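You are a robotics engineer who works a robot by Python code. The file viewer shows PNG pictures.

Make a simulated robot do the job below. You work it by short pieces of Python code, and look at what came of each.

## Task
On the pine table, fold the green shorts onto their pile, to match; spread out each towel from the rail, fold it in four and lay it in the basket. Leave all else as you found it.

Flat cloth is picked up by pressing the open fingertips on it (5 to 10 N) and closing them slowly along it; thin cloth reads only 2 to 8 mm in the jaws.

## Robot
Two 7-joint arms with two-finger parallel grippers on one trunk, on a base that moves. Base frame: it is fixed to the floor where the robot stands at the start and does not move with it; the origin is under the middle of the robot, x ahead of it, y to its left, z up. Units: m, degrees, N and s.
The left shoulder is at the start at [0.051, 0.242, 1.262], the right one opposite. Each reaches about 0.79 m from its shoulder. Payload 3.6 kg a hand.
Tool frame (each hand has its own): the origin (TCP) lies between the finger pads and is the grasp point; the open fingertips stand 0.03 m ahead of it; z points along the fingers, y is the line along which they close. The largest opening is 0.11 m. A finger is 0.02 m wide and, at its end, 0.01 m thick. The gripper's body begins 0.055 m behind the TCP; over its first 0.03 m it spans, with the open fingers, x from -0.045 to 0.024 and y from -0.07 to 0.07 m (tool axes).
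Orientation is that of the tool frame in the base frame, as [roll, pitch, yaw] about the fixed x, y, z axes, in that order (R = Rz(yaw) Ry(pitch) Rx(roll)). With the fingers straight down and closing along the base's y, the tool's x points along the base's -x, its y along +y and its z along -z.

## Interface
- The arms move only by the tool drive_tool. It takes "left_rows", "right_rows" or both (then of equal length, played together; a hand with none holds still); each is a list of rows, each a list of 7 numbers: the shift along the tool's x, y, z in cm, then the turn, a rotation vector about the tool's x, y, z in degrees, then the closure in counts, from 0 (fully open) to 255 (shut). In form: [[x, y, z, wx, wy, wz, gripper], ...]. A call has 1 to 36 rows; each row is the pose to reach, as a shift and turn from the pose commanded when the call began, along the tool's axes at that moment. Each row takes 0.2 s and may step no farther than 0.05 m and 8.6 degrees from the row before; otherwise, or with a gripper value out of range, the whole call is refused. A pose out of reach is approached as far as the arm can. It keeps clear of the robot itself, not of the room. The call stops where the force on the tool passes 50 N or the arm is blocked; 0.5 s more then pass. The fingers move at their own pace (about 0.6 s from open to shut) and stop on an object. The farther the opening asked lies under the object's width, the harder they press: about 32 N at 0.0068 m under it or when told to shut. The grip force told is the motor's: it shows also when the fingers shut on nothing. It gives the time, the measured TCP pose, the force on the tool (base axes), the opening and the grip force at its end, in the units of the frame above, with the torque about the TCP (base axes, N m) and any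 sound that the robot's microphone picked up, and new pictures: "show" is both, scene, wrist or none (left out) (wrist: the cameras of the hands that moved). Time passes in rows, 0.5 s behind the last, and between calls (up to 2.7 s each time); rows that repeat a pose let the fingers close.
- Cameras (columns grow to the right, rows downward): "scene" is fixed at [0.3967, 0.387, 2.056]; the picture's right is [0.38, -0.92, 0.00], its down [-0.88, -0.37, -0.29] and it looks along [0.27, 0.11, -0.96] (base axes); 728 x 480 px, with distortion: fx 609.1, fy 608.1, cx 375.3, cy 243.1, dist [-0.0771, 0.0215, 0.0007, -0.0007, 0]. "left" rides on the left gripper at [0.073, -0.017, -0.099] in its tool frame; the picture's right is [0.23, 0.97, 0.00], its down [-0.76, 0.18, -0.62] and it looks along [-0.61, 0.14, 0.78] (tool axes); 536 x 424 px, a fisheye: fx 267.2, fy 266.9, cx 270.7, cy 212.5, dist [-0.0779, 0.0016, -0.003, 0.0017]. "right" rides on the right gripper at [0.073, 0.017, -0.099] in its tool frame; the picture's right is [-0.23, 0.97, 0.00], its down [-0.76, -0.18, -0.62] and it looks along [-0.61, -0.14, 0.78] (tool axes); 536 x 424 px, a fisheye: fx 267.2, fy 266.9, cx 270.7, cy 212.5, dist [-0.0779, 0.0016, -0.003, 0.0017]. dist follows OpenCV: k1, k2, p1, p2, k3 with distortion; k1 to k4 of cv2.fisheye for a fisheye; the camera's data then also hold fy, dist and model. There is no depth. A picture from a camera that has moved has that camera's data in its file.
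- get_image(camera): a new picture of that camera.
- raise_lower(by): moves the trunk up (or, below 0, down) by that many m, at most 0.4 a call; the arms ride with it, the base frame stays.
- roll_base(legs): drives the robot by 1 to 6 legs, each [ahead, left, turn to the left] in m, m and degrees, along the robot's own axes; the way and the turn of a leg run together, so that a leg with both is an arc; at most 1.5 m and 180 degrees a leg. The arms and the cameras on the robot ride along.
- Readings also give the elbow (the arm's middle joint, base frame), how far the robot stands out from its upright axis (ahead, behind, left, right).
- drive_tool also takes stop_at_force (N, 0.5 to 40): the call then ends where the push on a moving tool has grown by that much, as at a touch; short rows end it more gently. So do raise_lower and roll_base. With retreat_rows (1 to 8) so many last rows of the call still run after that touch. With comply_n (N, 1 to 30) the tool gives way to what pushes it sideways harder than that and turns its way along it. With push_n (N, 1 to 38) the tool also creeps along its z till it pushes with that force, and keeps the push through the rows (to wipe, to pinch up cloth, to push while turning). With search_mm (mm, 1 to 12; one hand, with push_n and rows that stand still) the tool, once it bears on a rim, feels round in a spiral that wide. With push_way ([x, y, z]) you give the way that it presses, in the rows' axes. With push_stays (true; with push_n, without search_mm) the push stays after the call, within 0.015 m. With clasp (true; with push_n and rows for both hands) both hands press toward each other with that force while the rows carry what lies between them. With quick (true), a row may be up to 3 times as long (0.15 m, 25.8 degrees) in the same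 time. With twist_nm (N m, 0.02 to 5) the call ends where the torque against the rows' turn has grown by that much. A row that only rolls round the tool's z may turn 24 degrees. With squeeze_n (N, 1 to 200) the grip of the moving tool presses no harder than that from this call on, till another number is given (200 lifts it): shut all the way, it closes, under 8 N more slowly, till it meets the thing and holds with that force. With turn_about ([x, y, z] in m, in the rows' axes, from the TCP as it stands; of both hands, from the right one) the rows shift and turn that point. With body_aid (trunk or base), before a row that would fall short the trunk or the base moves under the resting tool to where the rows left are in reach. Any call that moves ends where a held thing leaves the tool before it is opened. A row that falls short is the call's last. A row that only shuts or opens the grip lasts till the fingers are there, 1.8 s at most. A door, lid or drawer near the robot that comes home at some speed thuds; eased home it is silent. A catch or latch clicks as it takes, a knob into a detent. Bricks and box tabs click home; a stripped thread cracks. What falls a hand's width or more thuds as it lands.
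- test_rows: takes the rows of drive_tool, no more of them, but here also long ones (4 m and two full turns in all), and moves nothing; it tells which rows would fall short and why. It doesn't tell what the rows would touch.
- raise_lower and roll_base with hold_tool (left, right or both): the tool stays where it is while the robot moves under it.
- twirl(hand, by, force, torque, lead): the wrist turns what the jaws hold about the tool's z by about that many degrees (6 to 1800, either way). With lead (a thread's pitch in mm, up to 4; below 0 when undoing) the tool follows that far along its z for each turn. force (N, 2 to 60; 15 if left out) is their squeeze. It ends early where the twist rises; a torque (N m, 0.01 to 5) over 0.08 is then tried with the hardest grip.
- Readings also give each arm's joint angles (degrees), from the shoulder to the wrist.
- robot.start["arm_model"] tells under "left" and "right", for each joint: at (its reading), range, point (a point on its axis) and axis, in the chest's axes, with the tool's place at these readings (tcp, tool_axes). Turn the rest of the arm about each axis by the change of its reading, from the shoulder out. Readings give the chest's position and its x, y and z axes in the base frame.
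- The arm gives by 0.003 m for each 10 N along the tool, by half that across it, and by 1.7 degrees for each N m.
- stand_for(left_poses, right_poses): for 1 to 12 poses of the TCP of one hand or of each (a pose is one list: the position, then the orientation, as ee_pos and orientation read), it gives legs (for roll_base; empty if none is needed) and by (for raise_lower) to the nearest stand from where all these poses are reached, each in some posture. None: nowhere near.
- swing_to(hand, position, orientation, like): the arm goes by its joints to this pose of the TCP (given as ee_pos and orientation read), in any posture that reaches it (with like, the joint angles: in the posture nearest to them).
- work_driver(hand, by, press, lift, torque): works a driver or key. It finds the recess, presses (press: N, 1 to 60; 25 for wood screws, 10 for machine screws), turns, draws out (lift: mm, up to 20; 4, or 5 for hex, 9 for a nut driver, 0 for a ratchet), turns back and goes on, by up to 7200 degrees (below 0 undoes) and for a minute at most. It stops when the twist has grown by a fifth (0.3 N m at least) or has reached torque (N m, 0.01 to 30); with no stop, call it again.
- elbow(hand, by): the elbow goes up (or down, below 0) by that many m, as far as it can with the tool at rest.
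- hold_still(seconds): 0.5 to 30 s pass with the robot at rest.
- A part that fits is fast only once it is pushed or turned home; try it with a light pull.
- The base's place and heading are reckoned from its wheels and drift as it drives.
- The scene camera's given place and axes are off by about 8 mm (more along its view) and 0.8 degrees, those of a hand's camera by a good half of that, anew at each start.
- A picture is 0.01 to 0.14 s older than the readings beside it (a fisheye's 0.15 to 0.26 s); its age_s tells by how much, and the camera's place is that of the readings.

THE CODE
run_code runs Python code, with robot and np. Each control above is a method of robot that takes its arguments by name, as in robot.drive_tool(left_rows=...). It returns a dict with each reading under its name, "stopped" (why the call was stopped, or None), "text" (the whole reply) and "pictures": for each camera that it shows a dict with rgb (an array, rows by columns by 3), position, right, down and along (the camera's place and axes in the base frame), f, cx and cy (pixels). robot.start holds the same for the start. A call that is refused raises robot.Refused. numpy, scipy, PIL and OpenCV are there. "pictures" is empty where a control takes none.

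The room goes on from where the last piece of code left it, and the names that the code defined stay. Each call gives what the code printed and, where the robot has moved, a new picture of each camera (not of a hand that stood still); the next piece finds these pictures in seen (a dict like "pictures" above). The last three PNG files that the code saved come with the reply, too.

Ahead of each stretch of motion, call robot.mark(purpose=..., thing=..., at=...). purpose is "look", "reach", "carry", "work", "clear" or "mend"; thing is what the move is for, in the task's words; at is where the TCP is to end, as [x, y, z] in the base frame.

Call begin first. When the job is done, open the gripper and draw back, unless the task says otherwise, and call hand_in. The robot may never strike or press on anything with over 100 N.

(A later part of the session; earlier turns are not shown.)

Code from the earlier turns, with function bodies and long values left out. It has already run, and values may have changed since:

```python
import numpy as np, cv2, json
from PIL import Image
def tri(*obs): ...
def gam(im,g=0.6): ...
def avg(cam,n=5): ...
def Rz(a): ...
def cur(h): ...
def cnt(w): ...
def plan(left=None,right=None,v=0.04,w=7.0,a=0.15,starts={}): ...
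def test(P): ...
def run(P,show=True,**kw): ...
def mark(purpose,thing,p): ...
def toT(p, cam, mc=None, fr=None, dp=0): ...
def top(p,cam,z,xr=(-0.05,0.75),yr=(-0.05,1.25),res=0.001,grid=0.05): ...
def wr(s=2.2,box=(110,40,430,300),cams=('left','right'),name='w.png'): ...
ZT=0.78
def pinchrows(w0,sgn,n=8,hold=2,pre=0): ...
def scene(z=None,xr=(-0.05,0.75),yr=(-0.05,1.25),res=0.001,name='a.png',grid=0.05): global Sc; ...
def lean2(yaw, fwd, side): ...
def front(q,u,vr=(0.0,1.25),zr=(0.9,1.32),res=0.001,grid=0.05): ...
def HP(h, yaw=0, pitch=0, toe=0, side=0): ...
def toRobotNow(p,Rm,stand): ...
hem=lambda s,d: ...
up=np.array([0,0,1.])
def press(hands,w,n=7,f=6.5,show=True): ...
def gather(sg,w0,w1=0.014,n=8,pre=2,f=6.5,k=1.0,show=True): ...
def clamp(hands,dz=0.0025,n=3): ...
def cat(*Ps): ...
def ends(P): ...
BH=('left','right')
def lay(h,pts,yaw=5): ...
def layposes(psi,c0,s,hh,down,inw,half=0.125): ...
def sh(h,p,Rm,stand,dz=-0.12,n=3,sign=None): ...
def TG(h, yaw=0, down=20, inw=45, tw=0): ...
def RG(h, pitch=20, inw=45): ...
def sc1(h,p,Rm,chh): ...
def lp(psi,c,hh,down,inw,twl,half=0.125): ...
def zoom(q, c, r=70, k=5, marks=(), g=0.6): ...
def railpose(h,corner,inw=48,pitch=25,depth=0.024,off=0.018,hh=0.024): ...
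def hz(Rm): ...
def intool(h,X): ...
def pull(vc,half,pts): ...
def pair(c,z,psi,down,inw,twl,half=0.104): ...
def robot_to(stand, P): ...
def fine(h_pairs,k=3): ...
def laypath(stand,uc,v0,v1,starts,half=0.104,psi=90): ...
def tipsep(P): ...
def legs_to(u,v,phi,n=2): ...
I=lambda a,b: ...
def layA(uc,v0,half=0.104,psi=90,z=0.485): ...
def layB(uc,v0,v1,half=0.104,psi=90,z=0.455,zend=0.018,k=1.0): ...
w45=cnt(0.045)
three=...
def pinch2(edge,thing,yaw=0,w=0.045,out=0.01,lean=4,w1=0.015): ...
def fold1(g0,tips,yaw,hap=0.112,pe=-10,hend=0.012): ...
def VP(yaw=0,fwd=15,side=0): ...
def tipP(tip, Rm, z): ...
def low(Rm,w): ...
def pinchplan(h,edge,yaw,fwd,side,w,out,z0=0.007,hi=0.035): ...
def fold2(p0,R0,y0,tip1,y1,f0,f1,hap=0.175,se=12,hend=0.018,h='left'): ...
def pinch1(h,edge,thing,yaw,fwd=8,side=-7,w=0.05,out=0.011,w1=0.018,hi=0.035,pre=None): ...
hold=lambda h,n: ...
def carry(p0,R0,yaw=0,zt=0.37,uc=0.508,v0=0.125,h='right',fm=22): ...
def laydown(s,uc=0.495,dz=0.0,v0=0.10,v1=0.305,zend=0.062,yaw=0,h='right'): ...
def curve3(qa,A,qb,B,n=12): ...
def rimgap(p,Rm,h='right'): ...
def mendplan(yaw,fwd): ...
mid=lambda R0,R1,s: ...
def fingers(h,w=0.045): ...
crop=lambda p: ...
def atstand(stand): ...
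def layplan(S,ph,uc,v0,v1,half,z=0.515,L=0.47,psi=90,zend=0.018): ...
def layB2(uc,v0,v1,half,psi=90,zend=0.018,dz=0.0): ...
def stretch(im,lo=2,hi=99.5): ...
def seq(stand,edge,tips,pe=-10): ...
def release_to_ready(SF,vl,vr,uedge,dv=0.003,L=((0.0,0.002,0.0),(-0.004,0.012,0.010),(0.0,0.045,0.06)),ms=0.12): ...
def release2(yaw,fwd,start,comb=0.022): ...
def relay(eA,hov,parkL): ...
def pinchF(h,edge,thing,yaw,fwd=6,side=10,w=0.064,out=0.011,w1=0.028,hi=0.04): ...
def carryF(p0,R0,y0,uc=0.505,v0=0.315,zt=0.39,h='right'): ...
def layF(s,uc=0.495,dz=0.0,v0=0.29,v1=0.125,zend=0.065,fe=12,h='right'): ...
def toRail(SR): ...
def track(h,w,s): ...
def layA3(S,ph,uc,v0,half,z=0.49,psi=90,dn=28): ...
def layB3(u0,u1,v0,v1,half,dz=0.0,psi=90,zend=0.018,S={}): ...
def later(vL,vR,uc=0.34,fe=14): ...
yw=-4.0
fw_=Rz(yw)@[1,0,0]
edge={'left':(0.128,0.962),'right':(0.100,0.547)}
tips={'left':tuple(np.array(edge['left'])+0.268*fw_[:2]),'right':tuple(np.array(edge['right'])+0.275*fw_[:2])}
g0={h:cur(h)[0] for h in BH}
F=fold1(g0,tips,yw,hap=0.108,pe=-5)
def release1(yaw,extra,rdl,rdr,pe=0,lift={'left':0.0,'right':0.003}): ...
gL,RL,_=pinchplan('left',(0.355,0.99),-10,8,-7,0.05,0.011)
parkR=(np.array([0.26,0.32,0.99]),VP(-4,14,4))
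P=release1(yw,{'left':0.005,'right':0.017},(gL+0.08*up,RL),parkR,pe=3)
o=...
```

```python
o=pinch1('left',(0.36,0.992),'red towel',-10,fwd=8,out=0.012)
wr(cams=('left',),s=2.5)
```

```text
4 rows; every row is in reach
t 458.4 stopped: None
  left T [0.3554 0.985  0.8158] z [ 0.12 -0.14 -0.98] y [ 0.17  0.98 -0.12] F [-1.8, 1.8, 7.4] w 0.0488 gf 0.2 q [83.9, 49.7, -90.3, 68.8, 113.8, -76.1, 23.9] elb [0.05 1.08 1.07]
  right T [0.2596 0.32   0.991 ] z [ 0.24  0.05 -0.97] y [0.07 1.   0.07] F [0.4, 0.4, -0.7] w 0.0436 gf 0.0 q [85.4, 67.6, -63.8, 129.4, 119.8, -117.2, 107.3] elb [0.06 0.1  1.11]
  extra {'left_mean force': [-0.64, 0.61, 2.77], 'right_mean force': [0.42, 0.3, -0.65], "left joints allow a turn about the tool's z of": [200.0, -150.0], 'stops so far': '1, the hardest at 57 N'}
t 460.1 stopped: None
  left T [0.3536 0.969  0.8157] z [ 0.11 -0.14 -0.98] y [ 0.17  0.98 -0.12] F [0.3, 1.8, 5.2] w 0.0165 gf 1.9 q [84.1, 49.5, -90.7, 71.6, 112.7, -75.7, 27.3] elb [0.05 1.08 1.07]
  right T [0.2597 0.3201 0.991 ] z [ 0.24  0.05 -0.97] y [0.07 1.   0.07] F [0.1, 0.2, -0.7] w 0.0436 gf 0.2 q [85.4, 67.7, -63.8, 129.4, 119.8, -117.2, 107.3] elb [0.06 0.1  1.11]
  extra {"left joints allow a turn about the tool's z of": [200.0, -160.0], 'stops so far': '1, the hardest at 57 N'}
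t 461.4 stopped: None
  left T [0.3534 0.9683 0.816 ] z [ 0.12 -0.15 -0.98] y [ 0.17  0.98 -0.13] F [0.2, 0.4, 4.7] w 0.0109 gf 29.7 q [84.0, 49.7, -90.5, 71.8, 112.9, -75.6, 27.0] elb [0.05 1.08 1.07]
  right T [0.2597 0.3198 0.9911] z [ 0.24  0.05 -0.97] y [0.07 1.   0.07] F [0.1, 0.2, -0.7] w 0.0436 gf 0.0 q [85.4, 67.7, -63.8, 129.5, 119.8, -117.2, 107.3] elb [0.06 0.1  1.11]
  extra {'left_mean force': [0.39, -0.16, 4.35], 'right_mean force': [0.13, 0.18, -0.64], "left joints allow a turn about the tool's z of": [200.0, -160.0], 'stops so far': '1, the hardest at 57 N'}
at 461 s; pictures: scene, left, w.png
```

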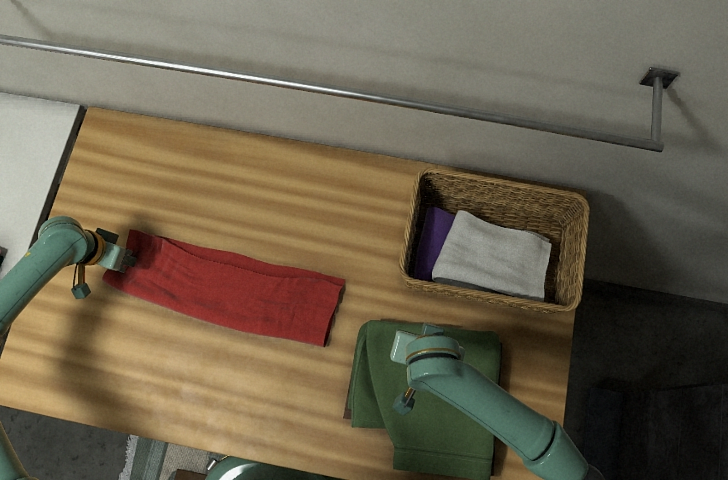

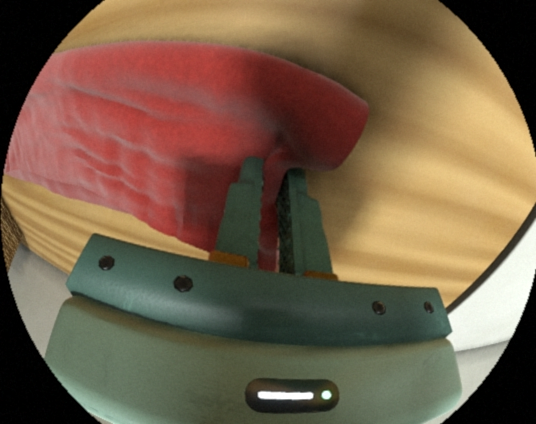

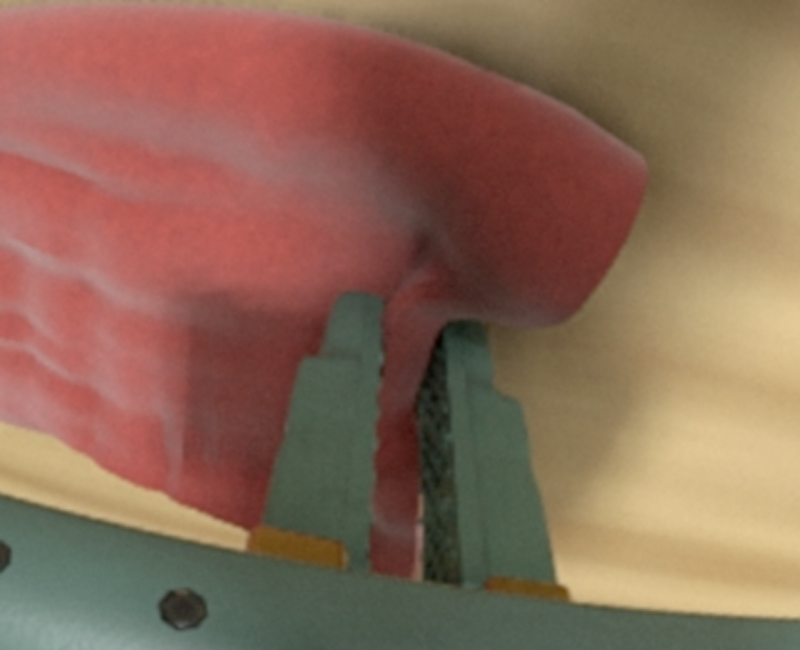

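```python
p,Rm=cur('left'); F=fold2(p,Rm,-10,(0.319,0.535),-3,8,14,se=0,hap=0.172)
A=release2(-3,14,F['left'][-1],comb=0.026)
gR,RR,_=pinchplan('right',(0.325,0.499+0.064-0.022),-5,6,10,0.064,0.011)
hov=(gR+[0,0.0,0.085],RR,cnt(0.064))
B=relay(A['left'][-1],hov,np.array([0.27,0.88,1.02]))
full=cat({'left':F['left']+A['left'],'right':hold('right',len(F['left'])+len(A['left']))},B)
o=test(full); print([round(float(np.linalg.norm(a[0]-b[0])),2) for a,b in zip(B['left'],B['right'])])
if 'every' in o['text']:
    mark('work','red towel',F['left'][-1][0]); o=run(F)
    if not o['stopped']:
        mark('clear','red towel',B['left'][-1][0]); o=run(A,False); print(o['stopped'])
        mark('reach','red towel',hov[0]); o=run(B)
    Lb=avg('left',3); Rb=avg('right',3); Sc=avg('scene',3); three((0.18,0.48),(0.42,0.82),ZT+0.014,0.0007)
```

```text
36 rows; every row is in reach
[0.23, 0.23, 0.25, 0.26, 0.28, 0.29, 0.31, 0.33, 0.35, 0.36, 0.38, 0.38]
t 465.9 stopped: None
  left T [0.3125 0.5392 0.8284] z [ 0.24 -0.01 -0.97] y [ 0.05  1.   -0.  ] F [0.0, 1.1, 1.9] w 0.0112 gf 29.7 q [94.5, -2.4, -106.0, 77.9, 95.3, -81.0, 102.0] elb [0.17 0.83 1.09]
  right T [0.2599 0.3201 0.9909] z [ 0.24  0.05 -0.97] y [0.07 1.   0.07] F [0.4, 0.1, -0.5] w 0.0436 gf 0.1 q [85.6, 67.7, -63.8, 129.5, 120.0, -117.3, 107.4] elb [0.06 0.1  1.11]
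  extra {"left joints allow a turn about the tool's z of": [270.0, -70.0], 'stops so far': '1, the hardest at 57 N'}
None
t 471.4 stopped: None
  left T [0.2707 0.8798 1.019 ] z [ 0.31 -0.06 -0.95] y [-0.    1.   -0.07] F [-0.2, 0.1, 0.2] w 0.0452 gf 0.0 q [112.7, 63.7, -94.5, 118.6, 114.0, -92.1, 79.3] elb [-0.    1.12  1.17]
  right T [0.3197 0.5191 0.9055] z [ 0.12  0.16 -0.98] y [0.09 0.98 0.18] F [0.2, -0.1, -0.2] w 0.0634 gf 0.1 q [78.9, 30.1, -70.5, 102.8, 104.6, -111.7, 114.1] elb [0.18 0.25 1.04]
  extra {"left joints allow a turn about the tool's z of": [290.0, -90.0], "right joints allow a turn about the tool's z of": [60.0, -300.0], 'stops so far': '1, the hardest at 57 N'}
at 471 s; pictures: scene, right, left, a.png
```

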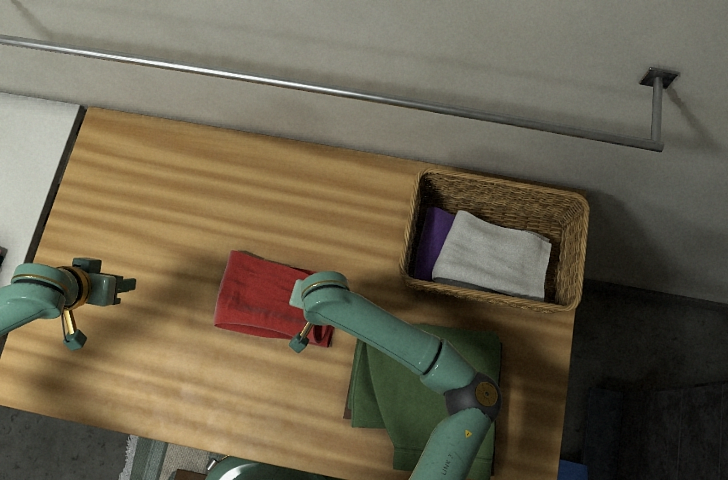

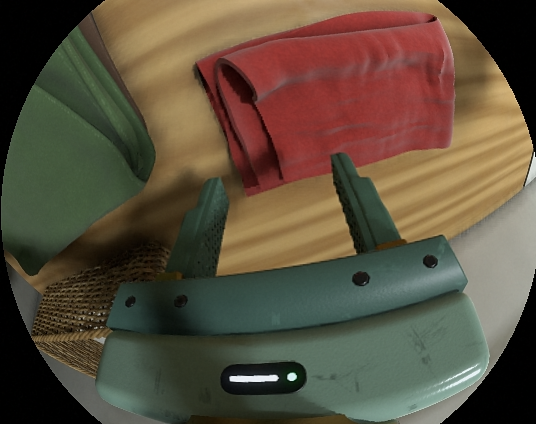

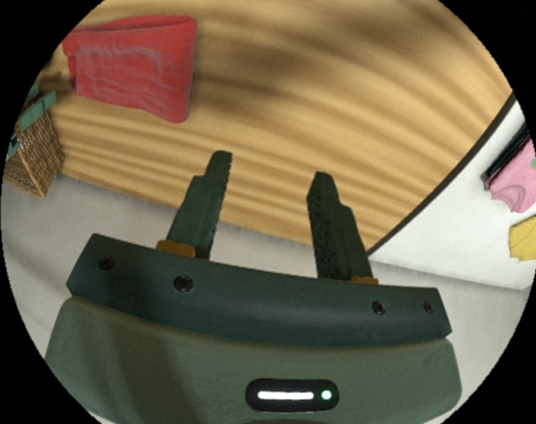

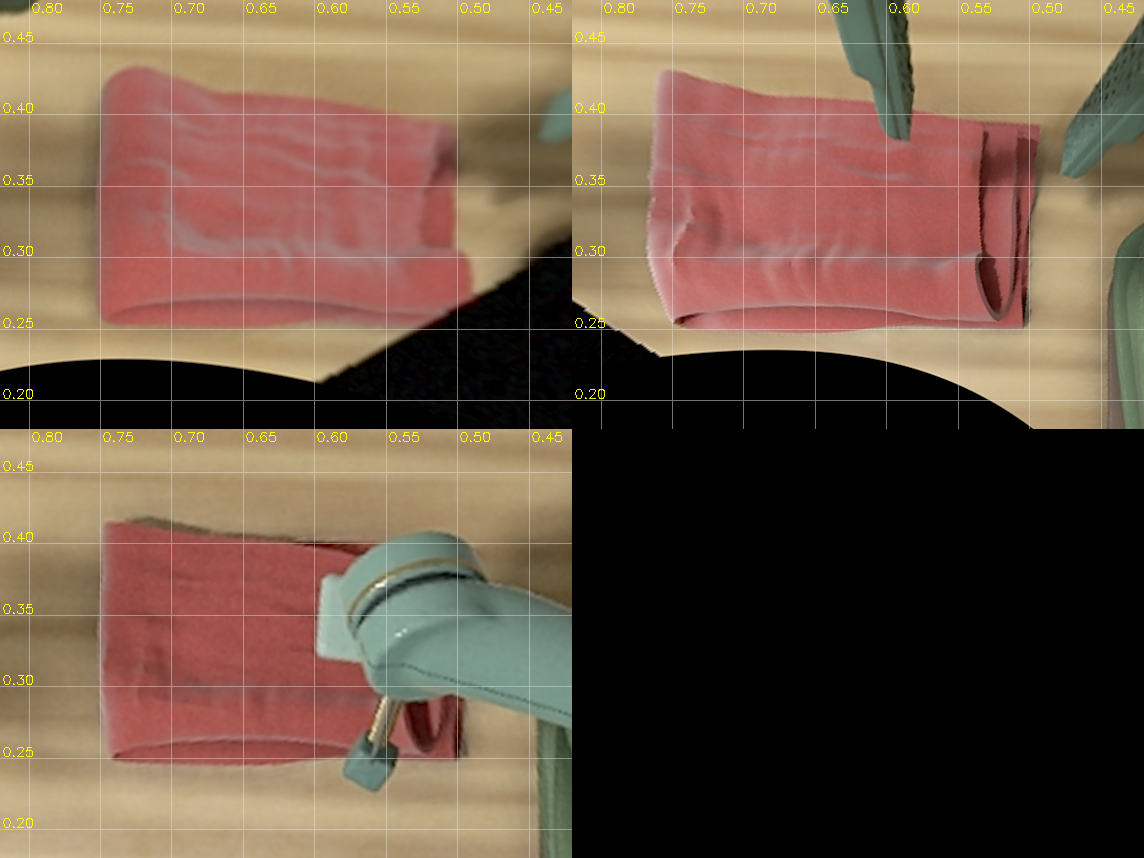

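```python
qS,qR,qL=toT(Sc,'scene'),toT(Rb,'right'),toT(Lb,'left')
Image.fromarray(np.hstack([zoom(qR,(255,125),r=80,k=5,g=0.6),zoom(qL,(85,60),r=50,k=8,g=0.6)])).save('a.png')
```

```text
crop origin 175 45 k 5
crop origin 35 10 k 8
at 471 s; pictures: a.png
```

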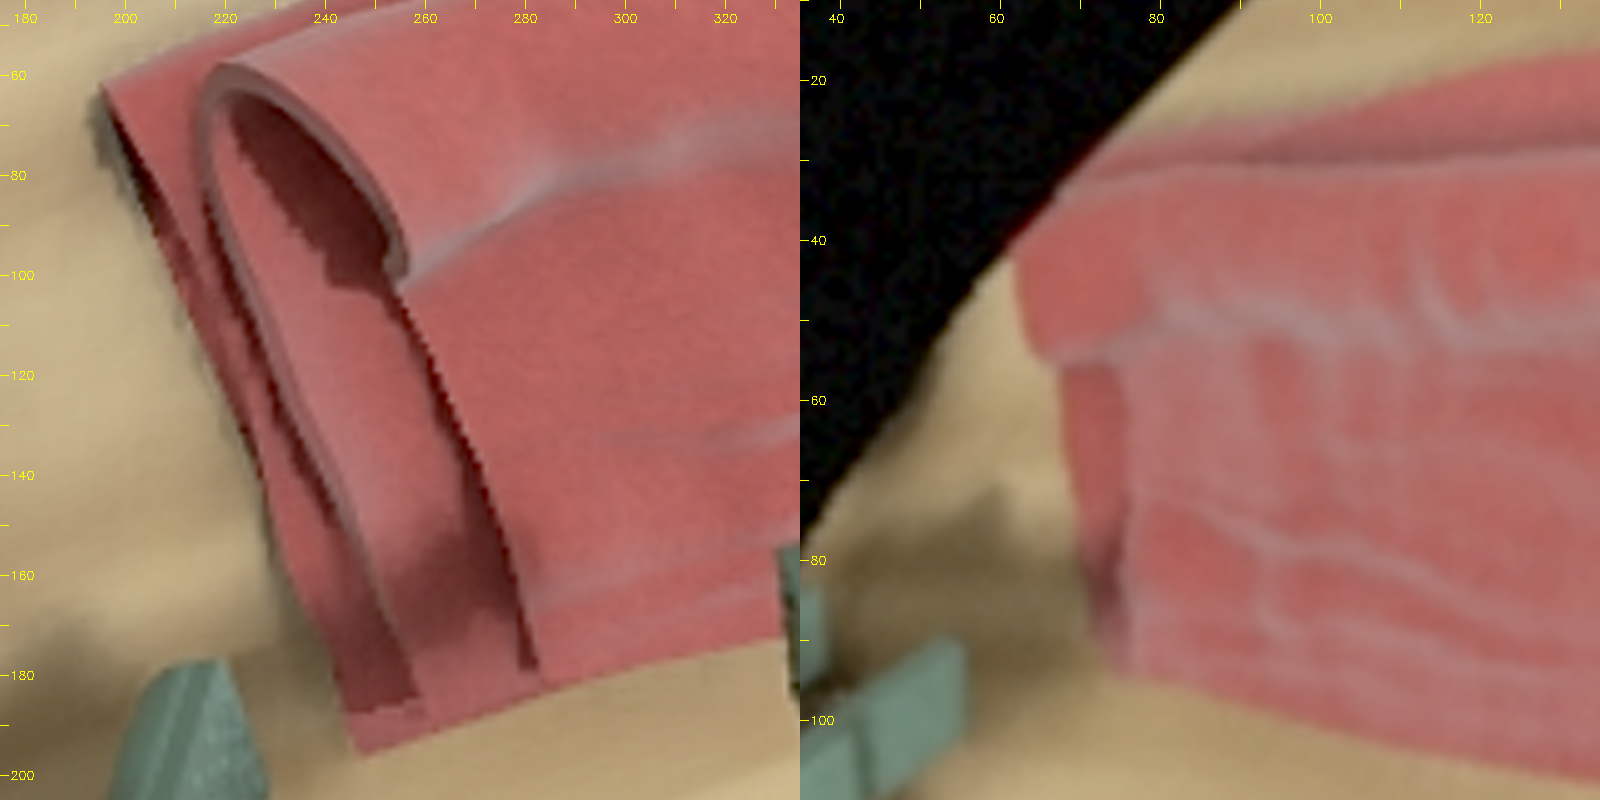

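```python
o=pinchF('right',(0.325,0.498),'red towel',-4,side=8.5,w=0.074,out=0.010,w1=0.032)
wr(cams=('right',),s=3)
```

```text
4 rows; every row is in reach
[0.324 0.524 0.82 ] rim 0.096
t 474.9 stopped: None
  left T [0.2702 0.8796 1.019 ] z [ 0.31 -0.06 -0.95] y [-0.    1.   -0.07] F [0.1, 0.1, 0.1] w 0.0452 gf 0.1 q [112.6, 63.6, -94.5, 118.6, 114.0, -92.1, 79.3] elb [-0.    1.12  1.17]
  right T [0.325  0.5263 0.8172] z [ 0.11  0.14 -0.98] y [0.06 0.99 0.15] F [-1.3, -0.5, 5.0] w 0.0723 gf 1.0 q [69.2, 26.7, -71.7, 94.5, 90.9, -103.3, 103.3] elb [0.16 0.27 0.99]
  extra {'left_mean force': [-0.03, -0.01, 0.06], 'right_mean force': [0.0, -0.18, 2.92], "right joints allow a turn about the tool's z of": [70.0, -270.0], 'stops so far': '1, the hardest at 57 N'}
t 476.9 stopped: None
  left T [0.2701 0.8795 1.0192] z [ 0.31 -0.06 -0.95] y [-0.    1.   -0.07] F [-0.4, 0.0, 0.1] w 0.0452 gf 0.0 q [112.7, 63.6, -94.5, 118.6, 114.0, -92.1, 79.3] elb [-0.    1.12  1.17]
  right T [0.327  0.5457 0.8187] z [ 0.12  0.15 -0.98] y [0.06 0.99 0.16] F [0.6, -2.7, 6.6] w 0.0304 gf 1.0 q [69.8, 23.5, -72.1, 92.2, 90.2, -103.2, 104.2] elb [0.17 0.28 0.99]
  extra {"right joints allow a turn about the tool's z of": [70.0, -270.0], 'stops so far': '1, the hardest at 57 N'}
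t 477.9 stopped: None
  left T [0.2703 0.8797 1.0191] z [ 0.31 -0.06 -0.95] y [-0.    1.   -0.07] F [0.0, -0.1, 0.1] w 0.0452 gf 0.0 q [112.7, 63.6, -94.5, 118.6, 114.0, -92.1, 79.4] elb [-0.    1.12  1.17]
  right T [0.3275 0.5506 0.8227] z [ 0.11  0.14 -0.98] y [0.06 0.99 0.15] F [0.8, 1.9, 5.3] w 0.0125 gf 31.8 q [70.6, 22.7, -72.4, 91.8, 91.1, -104.2, 105.0] elb [0.17 0.29 0.99]
  extra {'left_mean force': [-0.1, 0.06, -0.01], 'right_mean force': [0.88, 1.28, 5.9], "right joints allow a turn about the tool's z of": [70.0, -270.0], 'stops so far': '1, the hardest at 57 N'}
at 478 s; pictures: scene, right, w.png
```

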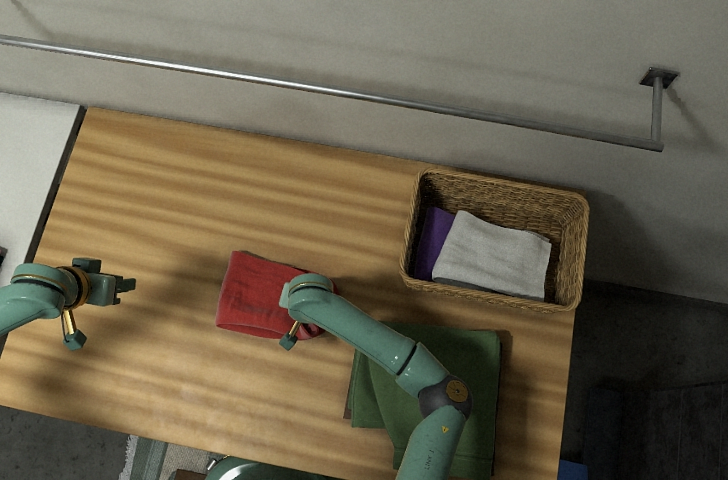

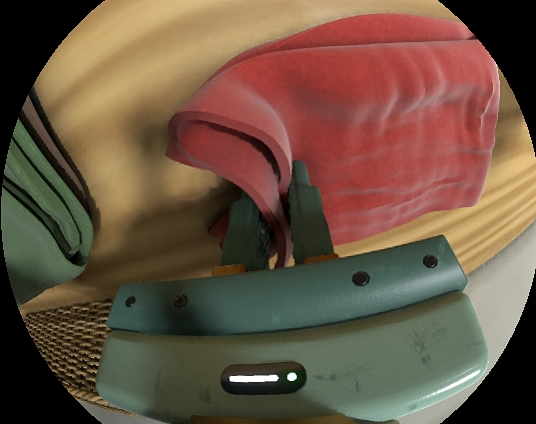

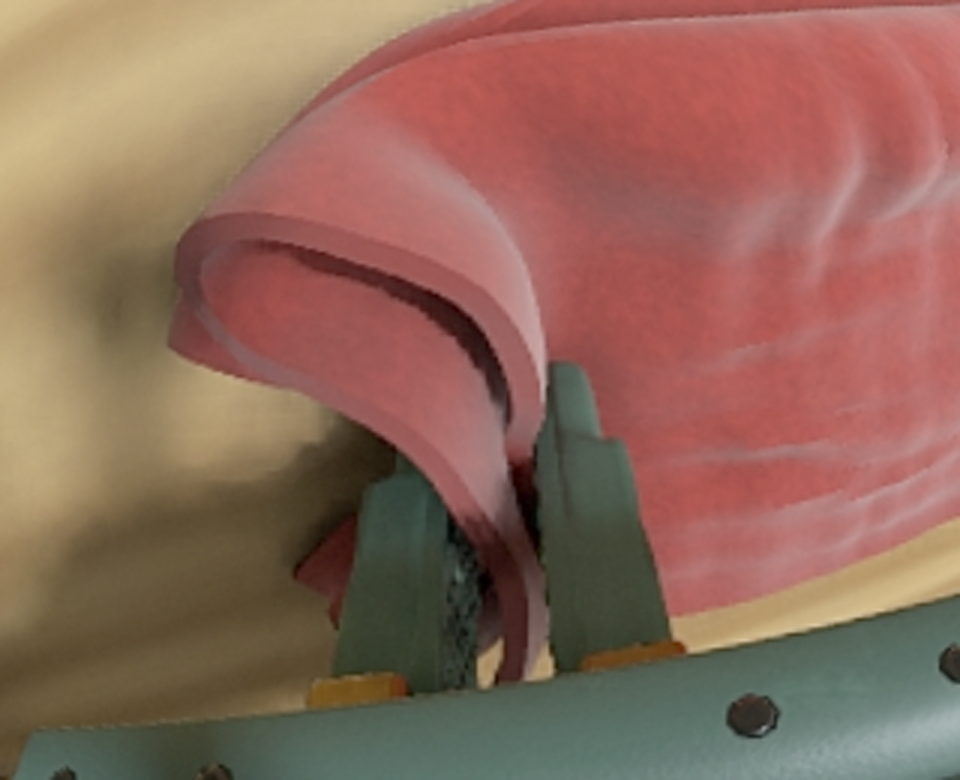

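```python
p,Rm=cur('right'); C=carryF(p,Rm,-4,uc=0.503,v0=0.30,zt=0.385); o=test(C)
k=next(i for i,x in enumerate(C['right']) if x[0][2]>0.885)+1
mark('carry','red towel',np.array([0.503,0.14,0.92])); o=run({'right':C['right'][:k]})
Lb=avg('left',3); Rb=avg('right',3); Sc=avg('scene',3); qS,qR,qL=toT(Sc,'scene'),toT(Rb,'right'),toT(Lb,'left')
Image.fromarray(np.hstack([zoom(qR,(260,130),r=130,k=3,g=0.7),zoom(qL,(0.33,0.6,0.83),r=65,k=6,g=0.7)])).save('a.png')
```

```text
21 rows; every row is in reach
t 479.2 stopped: None
  left T [0.2705 0.8797 1.019 ] z [ 0.31 -0.06 -0.95] y [-0.    1.   -0.07] F [-0.2, -0.1, 0.2] w 0.0452 gf 0.1 q [112.7, 63.7, -94.5, 118.6, 114.0, -92.1, 79.4] elb [-0.    1.12  1.17]
  right T [0.3261 0.5619 0.9019] z [ 0.13  0.14 -0.98] y [0.07 0.99 0.15] F [0.2, 0.0, -1.0] w 0.0122 gf 31.9 q [80.9, 22.1, -73.3, 95.9, 103.0, -112.0, 114.6] elb [0.19 0.29 1.04]
  extra {"right joints allow a turn about the tool's z of": [60.0, -290.0], 'stops so far': '1, the hardest at 57 N'}
crop origin 130 0 k 3
crop origin 26 10 k 6
at 479 s; pictures: scene, right, a.png
```

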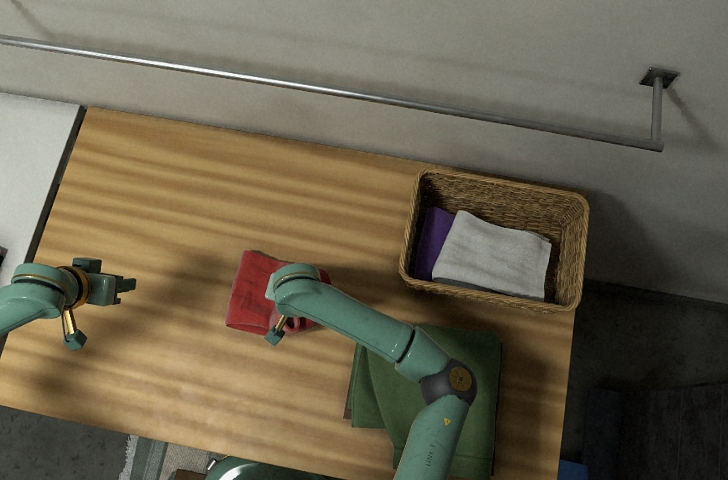

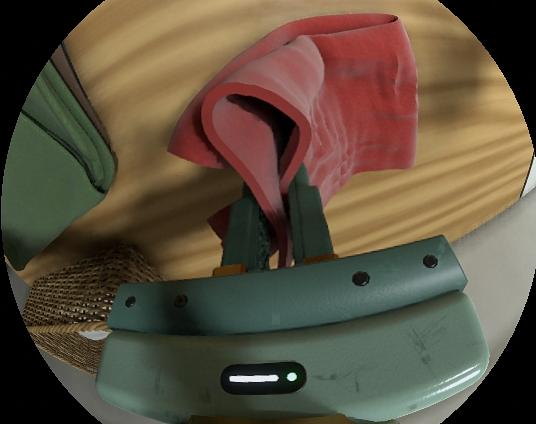

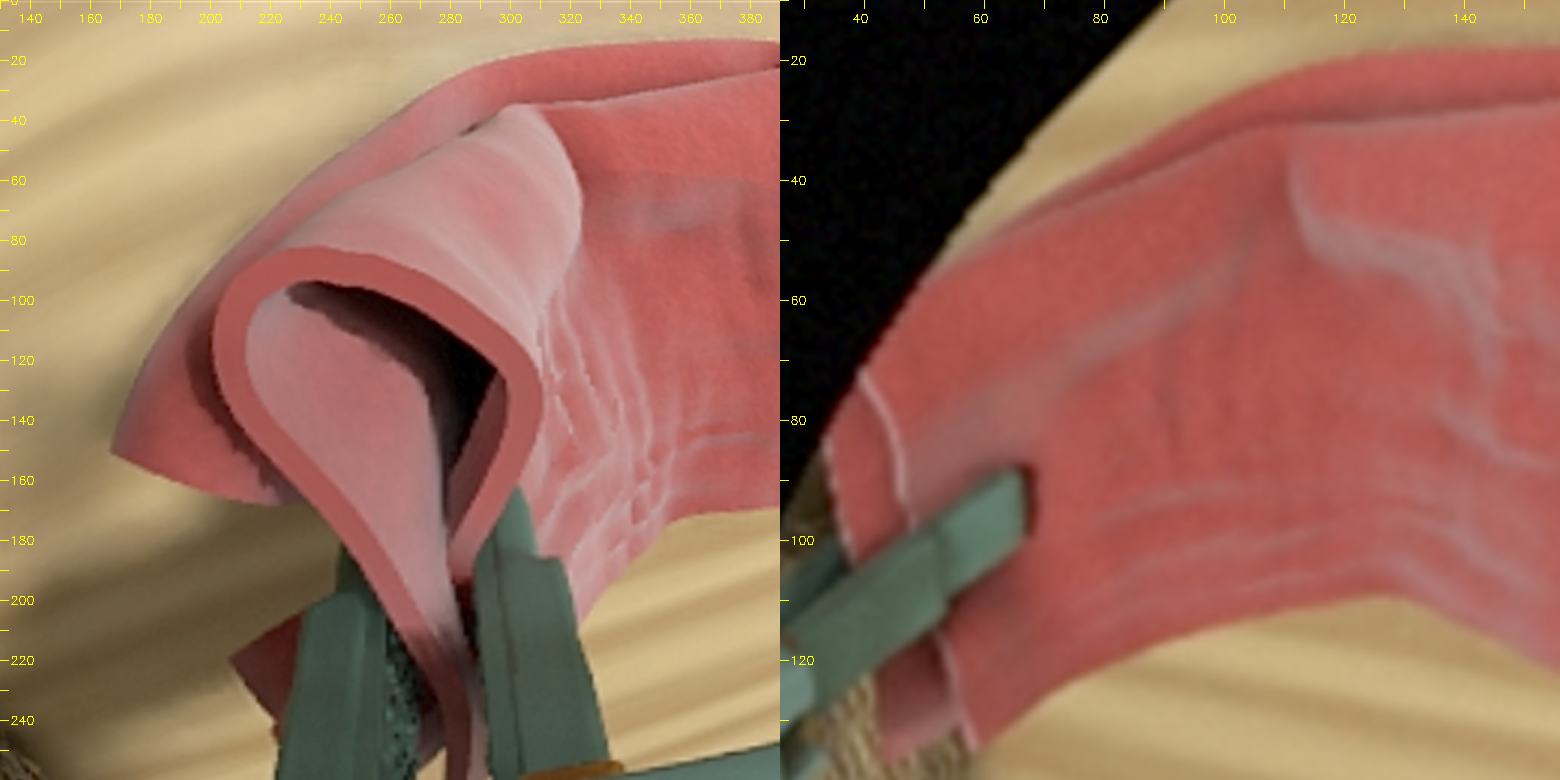

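```python
o=run({'right':C['right'][k:]})
Rb=avg('right',3); Sc=avg('scene',3); qS,qR=toT(Sc,'scene'),toT(Rb,'right')
Image.fromarray(np.hstack([zoom(qS,(0.5,0.31,1.0),r=80,k=4,g=0.8),zoom(qR,(270,105),r=107,k=3,g=0.8)[:640,:640]])).save('a.png')
D=layF((*cur('right'),255),uc=0.497,dz=0.025,v0=0.295,v1=0.135,fe=13); o=test(D); print(round(min(rimgap(a,b) for a,b,_ in D['right']),3))
```

```text
t 483.8 stopped: None
  left T [0.2706 0.8796 1.019 ] z [ 0.31 -0.06 -0.95] y [-0.    1.   -0.07] F [0.1, 0.0, 0.1] w 0.0452 gf 0.0 q [112.6, 63.7, -94.5, 118.6, 113.9, -92.1, 79.3] elb [-0.    1.12  1.17]
  right T [0.4942 0.3001 1.1858] z [ 0.26  0.09 -0.96] y [0.  1.  0.1] F [0.1, 0.2, -1.3] w 0.0122 gf 32.2 q [114.9, 24.5, -56.9, 37.9, 117.1, -137.2, 67.1] elb [0.19 0.28 1.22]
  extra {"right joints allow a turn about the tool's z of": [110.0, -230.0], 'stops so far': '1, the hardest at 57 N'}
crop origin 369 135 k 4
crop origin 163 -2 k 3
16 rows; every row is in reach
0.06
at 484 s; pictures: scene, right, a.png
```

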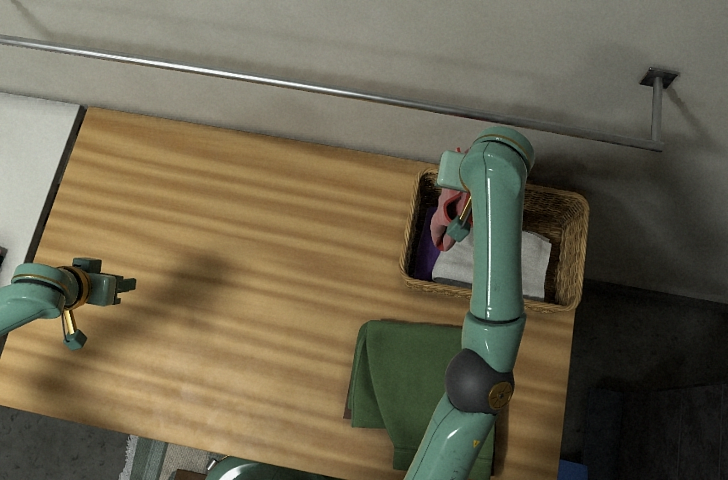

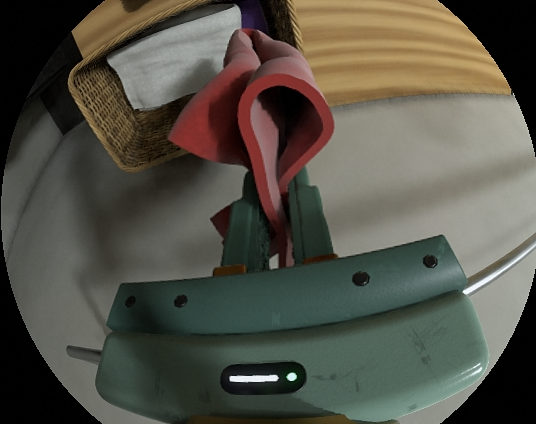

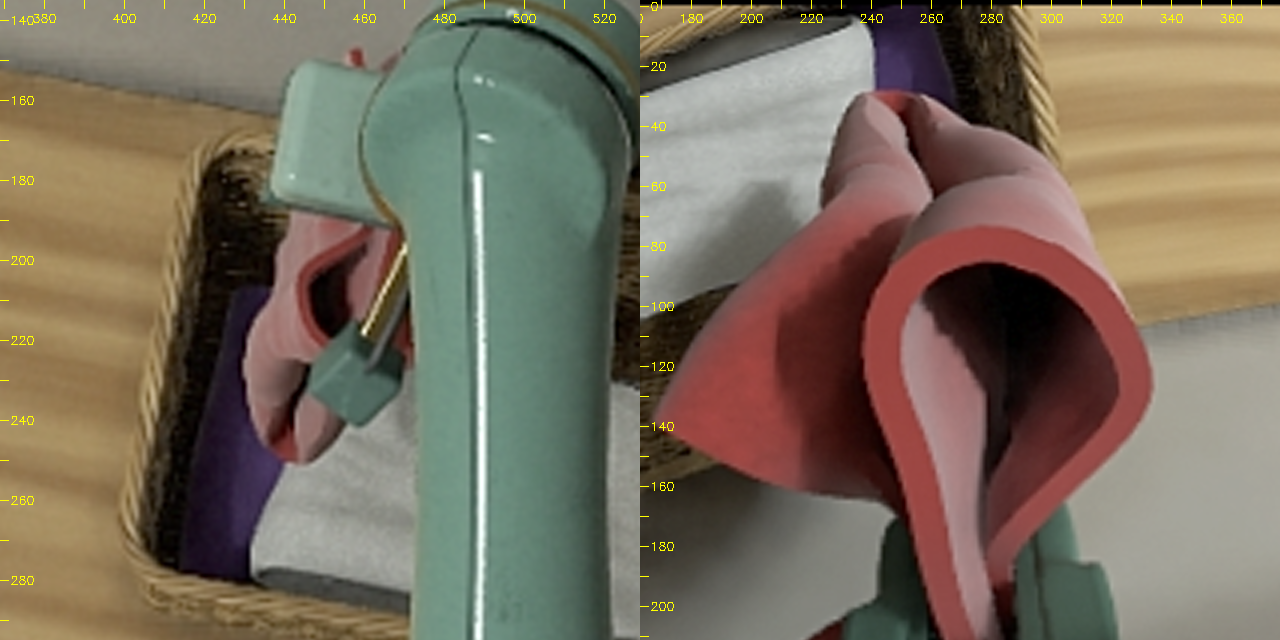

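```python
X,e=tri((qS,441,250),(qR,247,29)); print(X,e)
uc=float(np.clip(0.503+(0.432-X[0]),0.485,0.505)); v0=float(np.clip(0.30+(0.325-X[1])-0.005,0.285,0.315)); print(uc,v0)
D=layF((*cur('right'),255),uc=uc,dz=0.022,v0=v0,v1=0.14,fe=13); o=test(D); print(round(min(rimgap(a,b) for a,b,_ in D['right']),3))
if 'every' in o['text'] and max(e)<0.012:
    mark('carry','red towel',D['right'][-1][0]); o=run(D)
    Rb=avg('right',3); Sc=avg('scene',3)
    Image.fromarray(np.hstack([gam(top(Rb,'right',0.85,(0.33,0.7),(-0.03,0.45),0.0007,0.05),0.8),gam(top(Sc,'scene',0.85,(0.33,0.7),(-0.03,0.45),0.0007,0.05),0.8)])).save('a.png')
```

```text
[0.449  0.315  0.9556] [0.0046, 0.0046]
0.486 0.305
16 rows; every row is in reach
0.06
t 487.9 stopped: None
  left T [0.2705 0.8797 1.019 ] z [ 0.31 -0.06 -0.95] y [-0.    1.   -0.07] F [0.3, -0.1, 0.1] w 0.0452 gf 0.0 q [112.7, 63.7, -94.5, 118.6, 114.0, -92.2, 79.4] elb [-0.    1.12  1.17]
  right T [0.4842 0.1428 0.8994] z [ 0.22 -0.01 -0.97] y [-0.    1.   -0.01] F [0.2, 0.0, -0.5] w 0.0119 gf 32.1 q [78.5, 43.4, -47.5, 49.7, 89.6, -103.0, 34.6] elb [0.15 0.18 1.06]
  extra {"right joints allow a turn about the tool's z of": [140.0, -200.0], 'stops so far': '1, the hardest at 57 N'}
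at 488 s; pictures: scene, right, a.png
```

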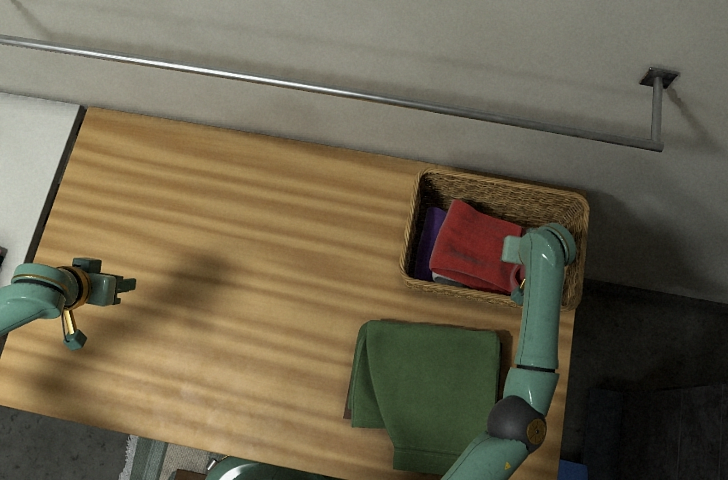

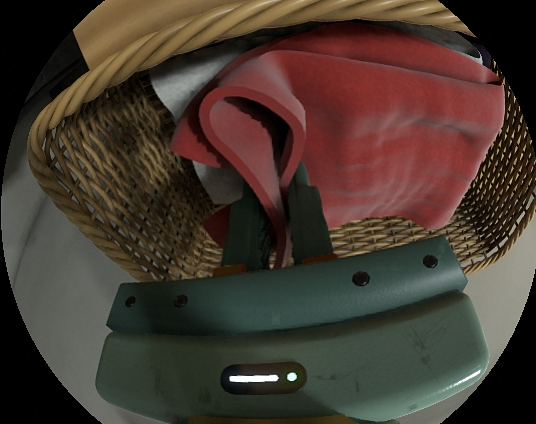

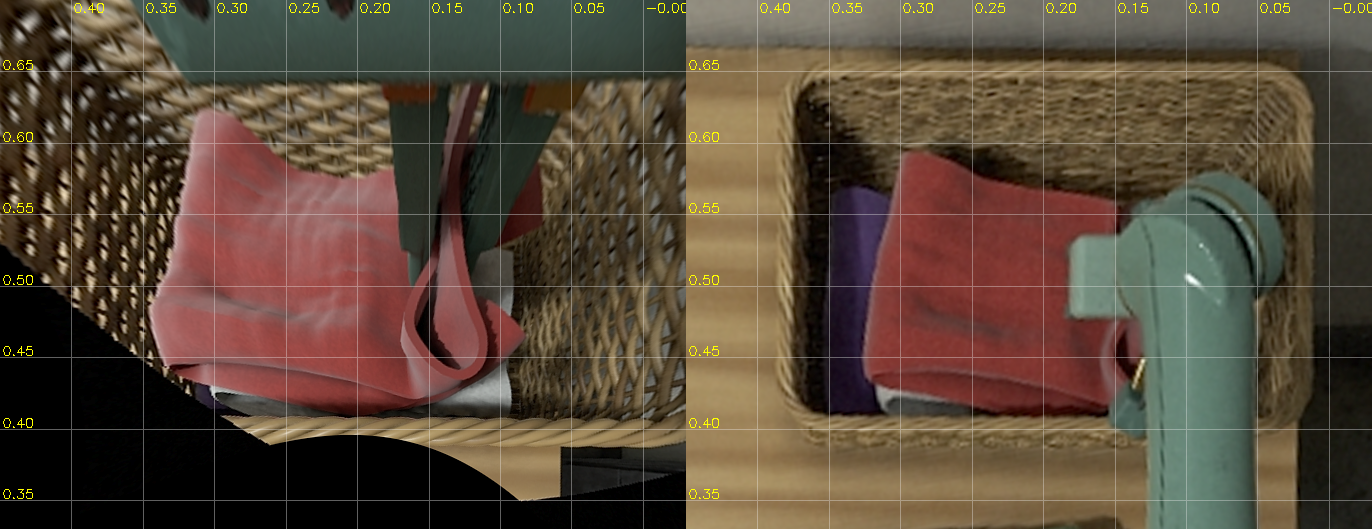

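```python
p,Rm=cur('right')
A=plan(right=[(p+[0,-0.003,0],Rm,cnt(0.03)),(p+[0,-0.022,0.006],VP(0,13,-3),cnt(0.032)),(p+[0,-0.04,0.014],VP(0,13,-3),cnt(0.03)),(p+[-0.004,-0.04,0.06],VP(0,15,-3),cnt(0.036)),(p+[-0.025,-0.015,0.115],VP(0,18,0),w45)],v=0.022,a=0.1)
print(round(min(rimgap(a,b) for a,b,_ in A['right']),3)); o=test(A)
if 'every' in o['text']:
    mark('clear','red towel',A['right'][-1][0]); o=run(A)
    Rb=avg('right',3); Sc=avg('scene',3)
    Image.fromarray(np.hstack([gam(top(Rb,'right',0.85,(0.33,0.7),(-0.03,0.45),0.0007,0.05),0.8),gam(top(Sc,'scene',0.85,(0.33,0.7),(-0.03,0.45),0.0007,0.05),0.8)])).save('a.png')
    Image.fromarray(gam(Rb['rgb'],0.8)[0:200,120:500]).resize((1140,600),Image.BICUBIC).save('b.png')
```

```text
0.056
9 rows; every row is in reach
t 490.7 stopped: None
  left T [0.2705 0.8796 1.019 ] z [ 0.31 -0.06 -0.95] y [-0.    1.   -0.07] F [-0.1, 0.2, 0.2] w 0.0452 gf 0.2 q [112.7, 63.7, -94.5, 118.6, 114.0, -92.2, 79.4] elb [-0.    1.12  1.17]
  right T [0.4595 0.1283 1.0145] z [ 0.32 -0.   -0.95] y [-0.  1. -0.] F [0.0, -0.2, -0.5] w 0.0436 gf 0.0 q [83.5, 52.4, -43.4, 65.8, 100.4, -117.6, 46.4] elb [0.12 0.15 1.1 ]
  extra {"right joints allow a turn about the tool's z of": [130.0, -210.0], 'stops so far': '1, the hardest at 57 N'}
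at 491 s; pictures: scene, right, a.png, b.png
```

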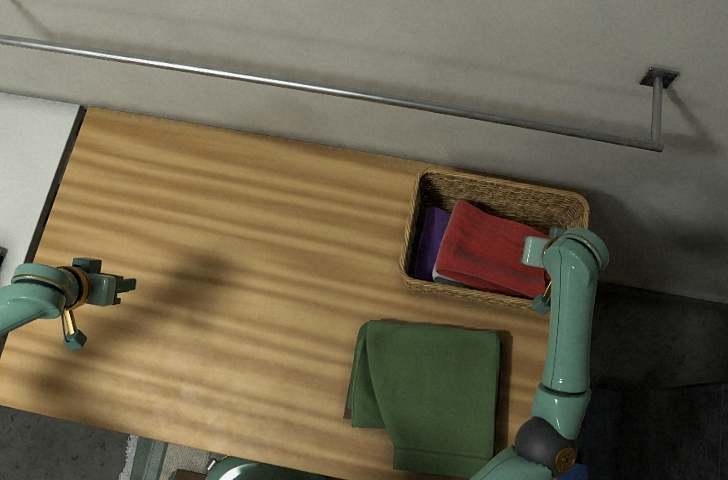

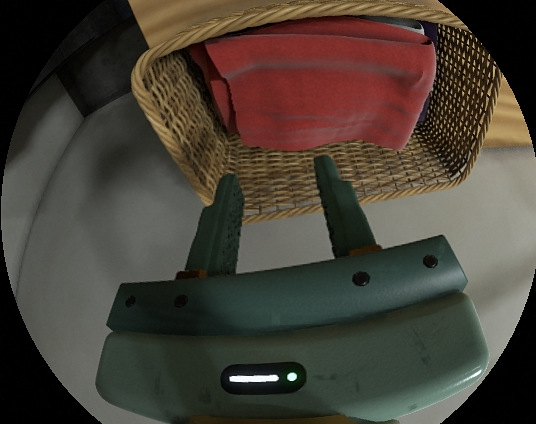

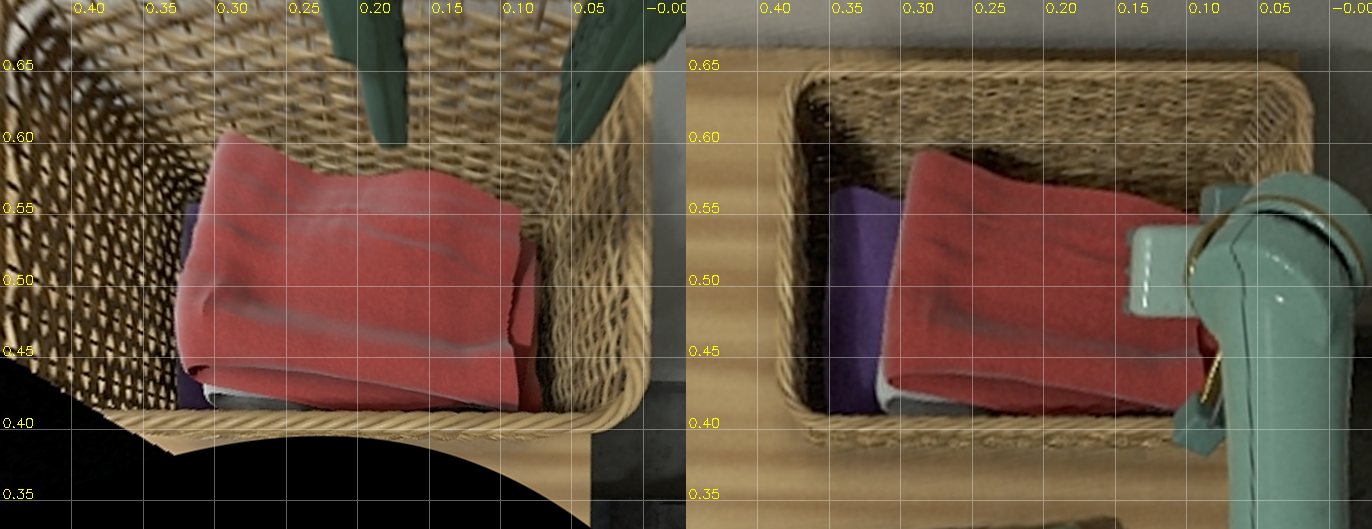

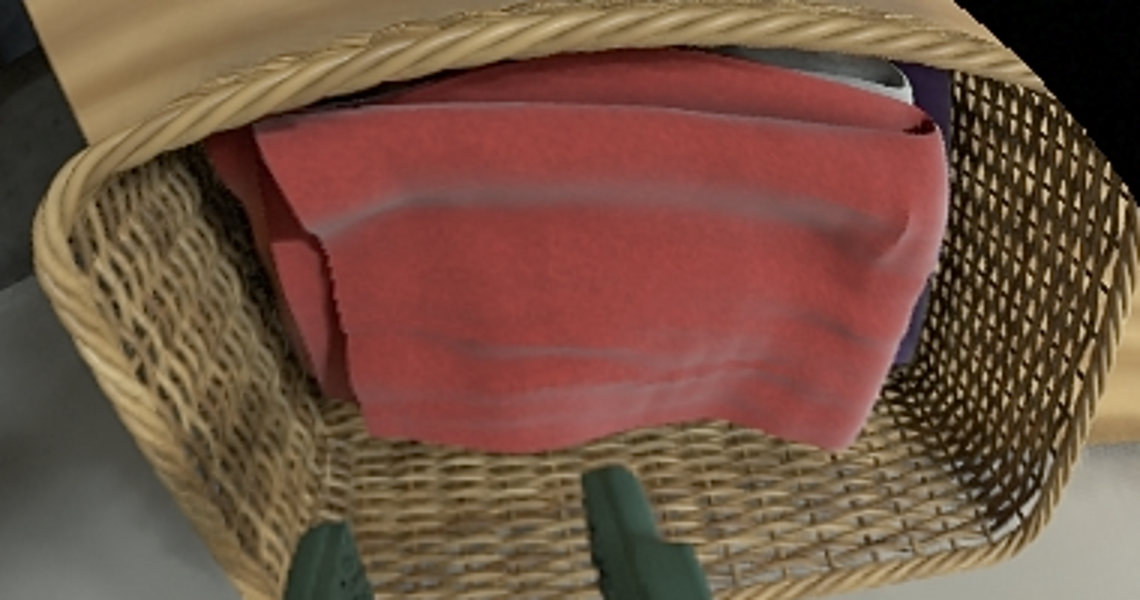

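```python
P=plan(right=[(np.array([0.36,0.10,1.06]),VP(0,18,0),cnt(0.075)),(np.array([0.20,0.05,1.08]),VP(0,18,0),0)],left=[(np.array([0.24,0.885,1.04]),VP(0,18,-3),cnt(0.075)),(np.array([0.18,0.89,1.08]),VP(0,18,0),0)],v=0.036); o=test(P)
if 'every' in o['text']:
    mark('clear','red towel',P['right'][-1][0]); o=run(P)
Sc=avg('scene',5); Rb=avg('right',3)
Image.fromarray(gam(top(Sc,'scene',0.83,(-0.02,0.7),(-0.03,0.6),0.0007,0.05),0.75)).save('a.png')
s0=robot.start['pictures']['scene']['rgb']
Image.fromarray(np.vstack([gam(s0,0.8),gam(Sc['rgb'],0.8)])).save('b.png')
```

```text
10 rows; every row is in reach
t 493.7 stopped: None
  left T [0.1799 0.8905 1.0796] z [ 0.31 -0.   -0.95] y [-0.  1. -0.] F [-0.2, 0.0, 0.1] w 0.1082 gf 0.0 q [126.9, 74.1, -93.7, 134.5, 129.8, -107.4, 90.6] elb [-0.06  1.14  1.19]
  right T [0.1986 0.0506 1.0797] z [ 0.31 -0.   -0.95] y [ 0.  1. -0.] F [0.8, 0.5, -0.6] w 0.1076 gf 0.1 q [76.7, 110.2, -48.8, 111.6, 132.4, -104.1, 43.2] elb [-0.15  0.06  1.19]
  extra {"left joints allow a turn about the tool's z of": [300.0, -80.0], "right joints allow a turn about the tool's z of": [180.0, -220.0], 'stops so far': '1, the hardest at 57 N'}
at 494 s; pictures: scene, right, left, a.png, b.png
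```

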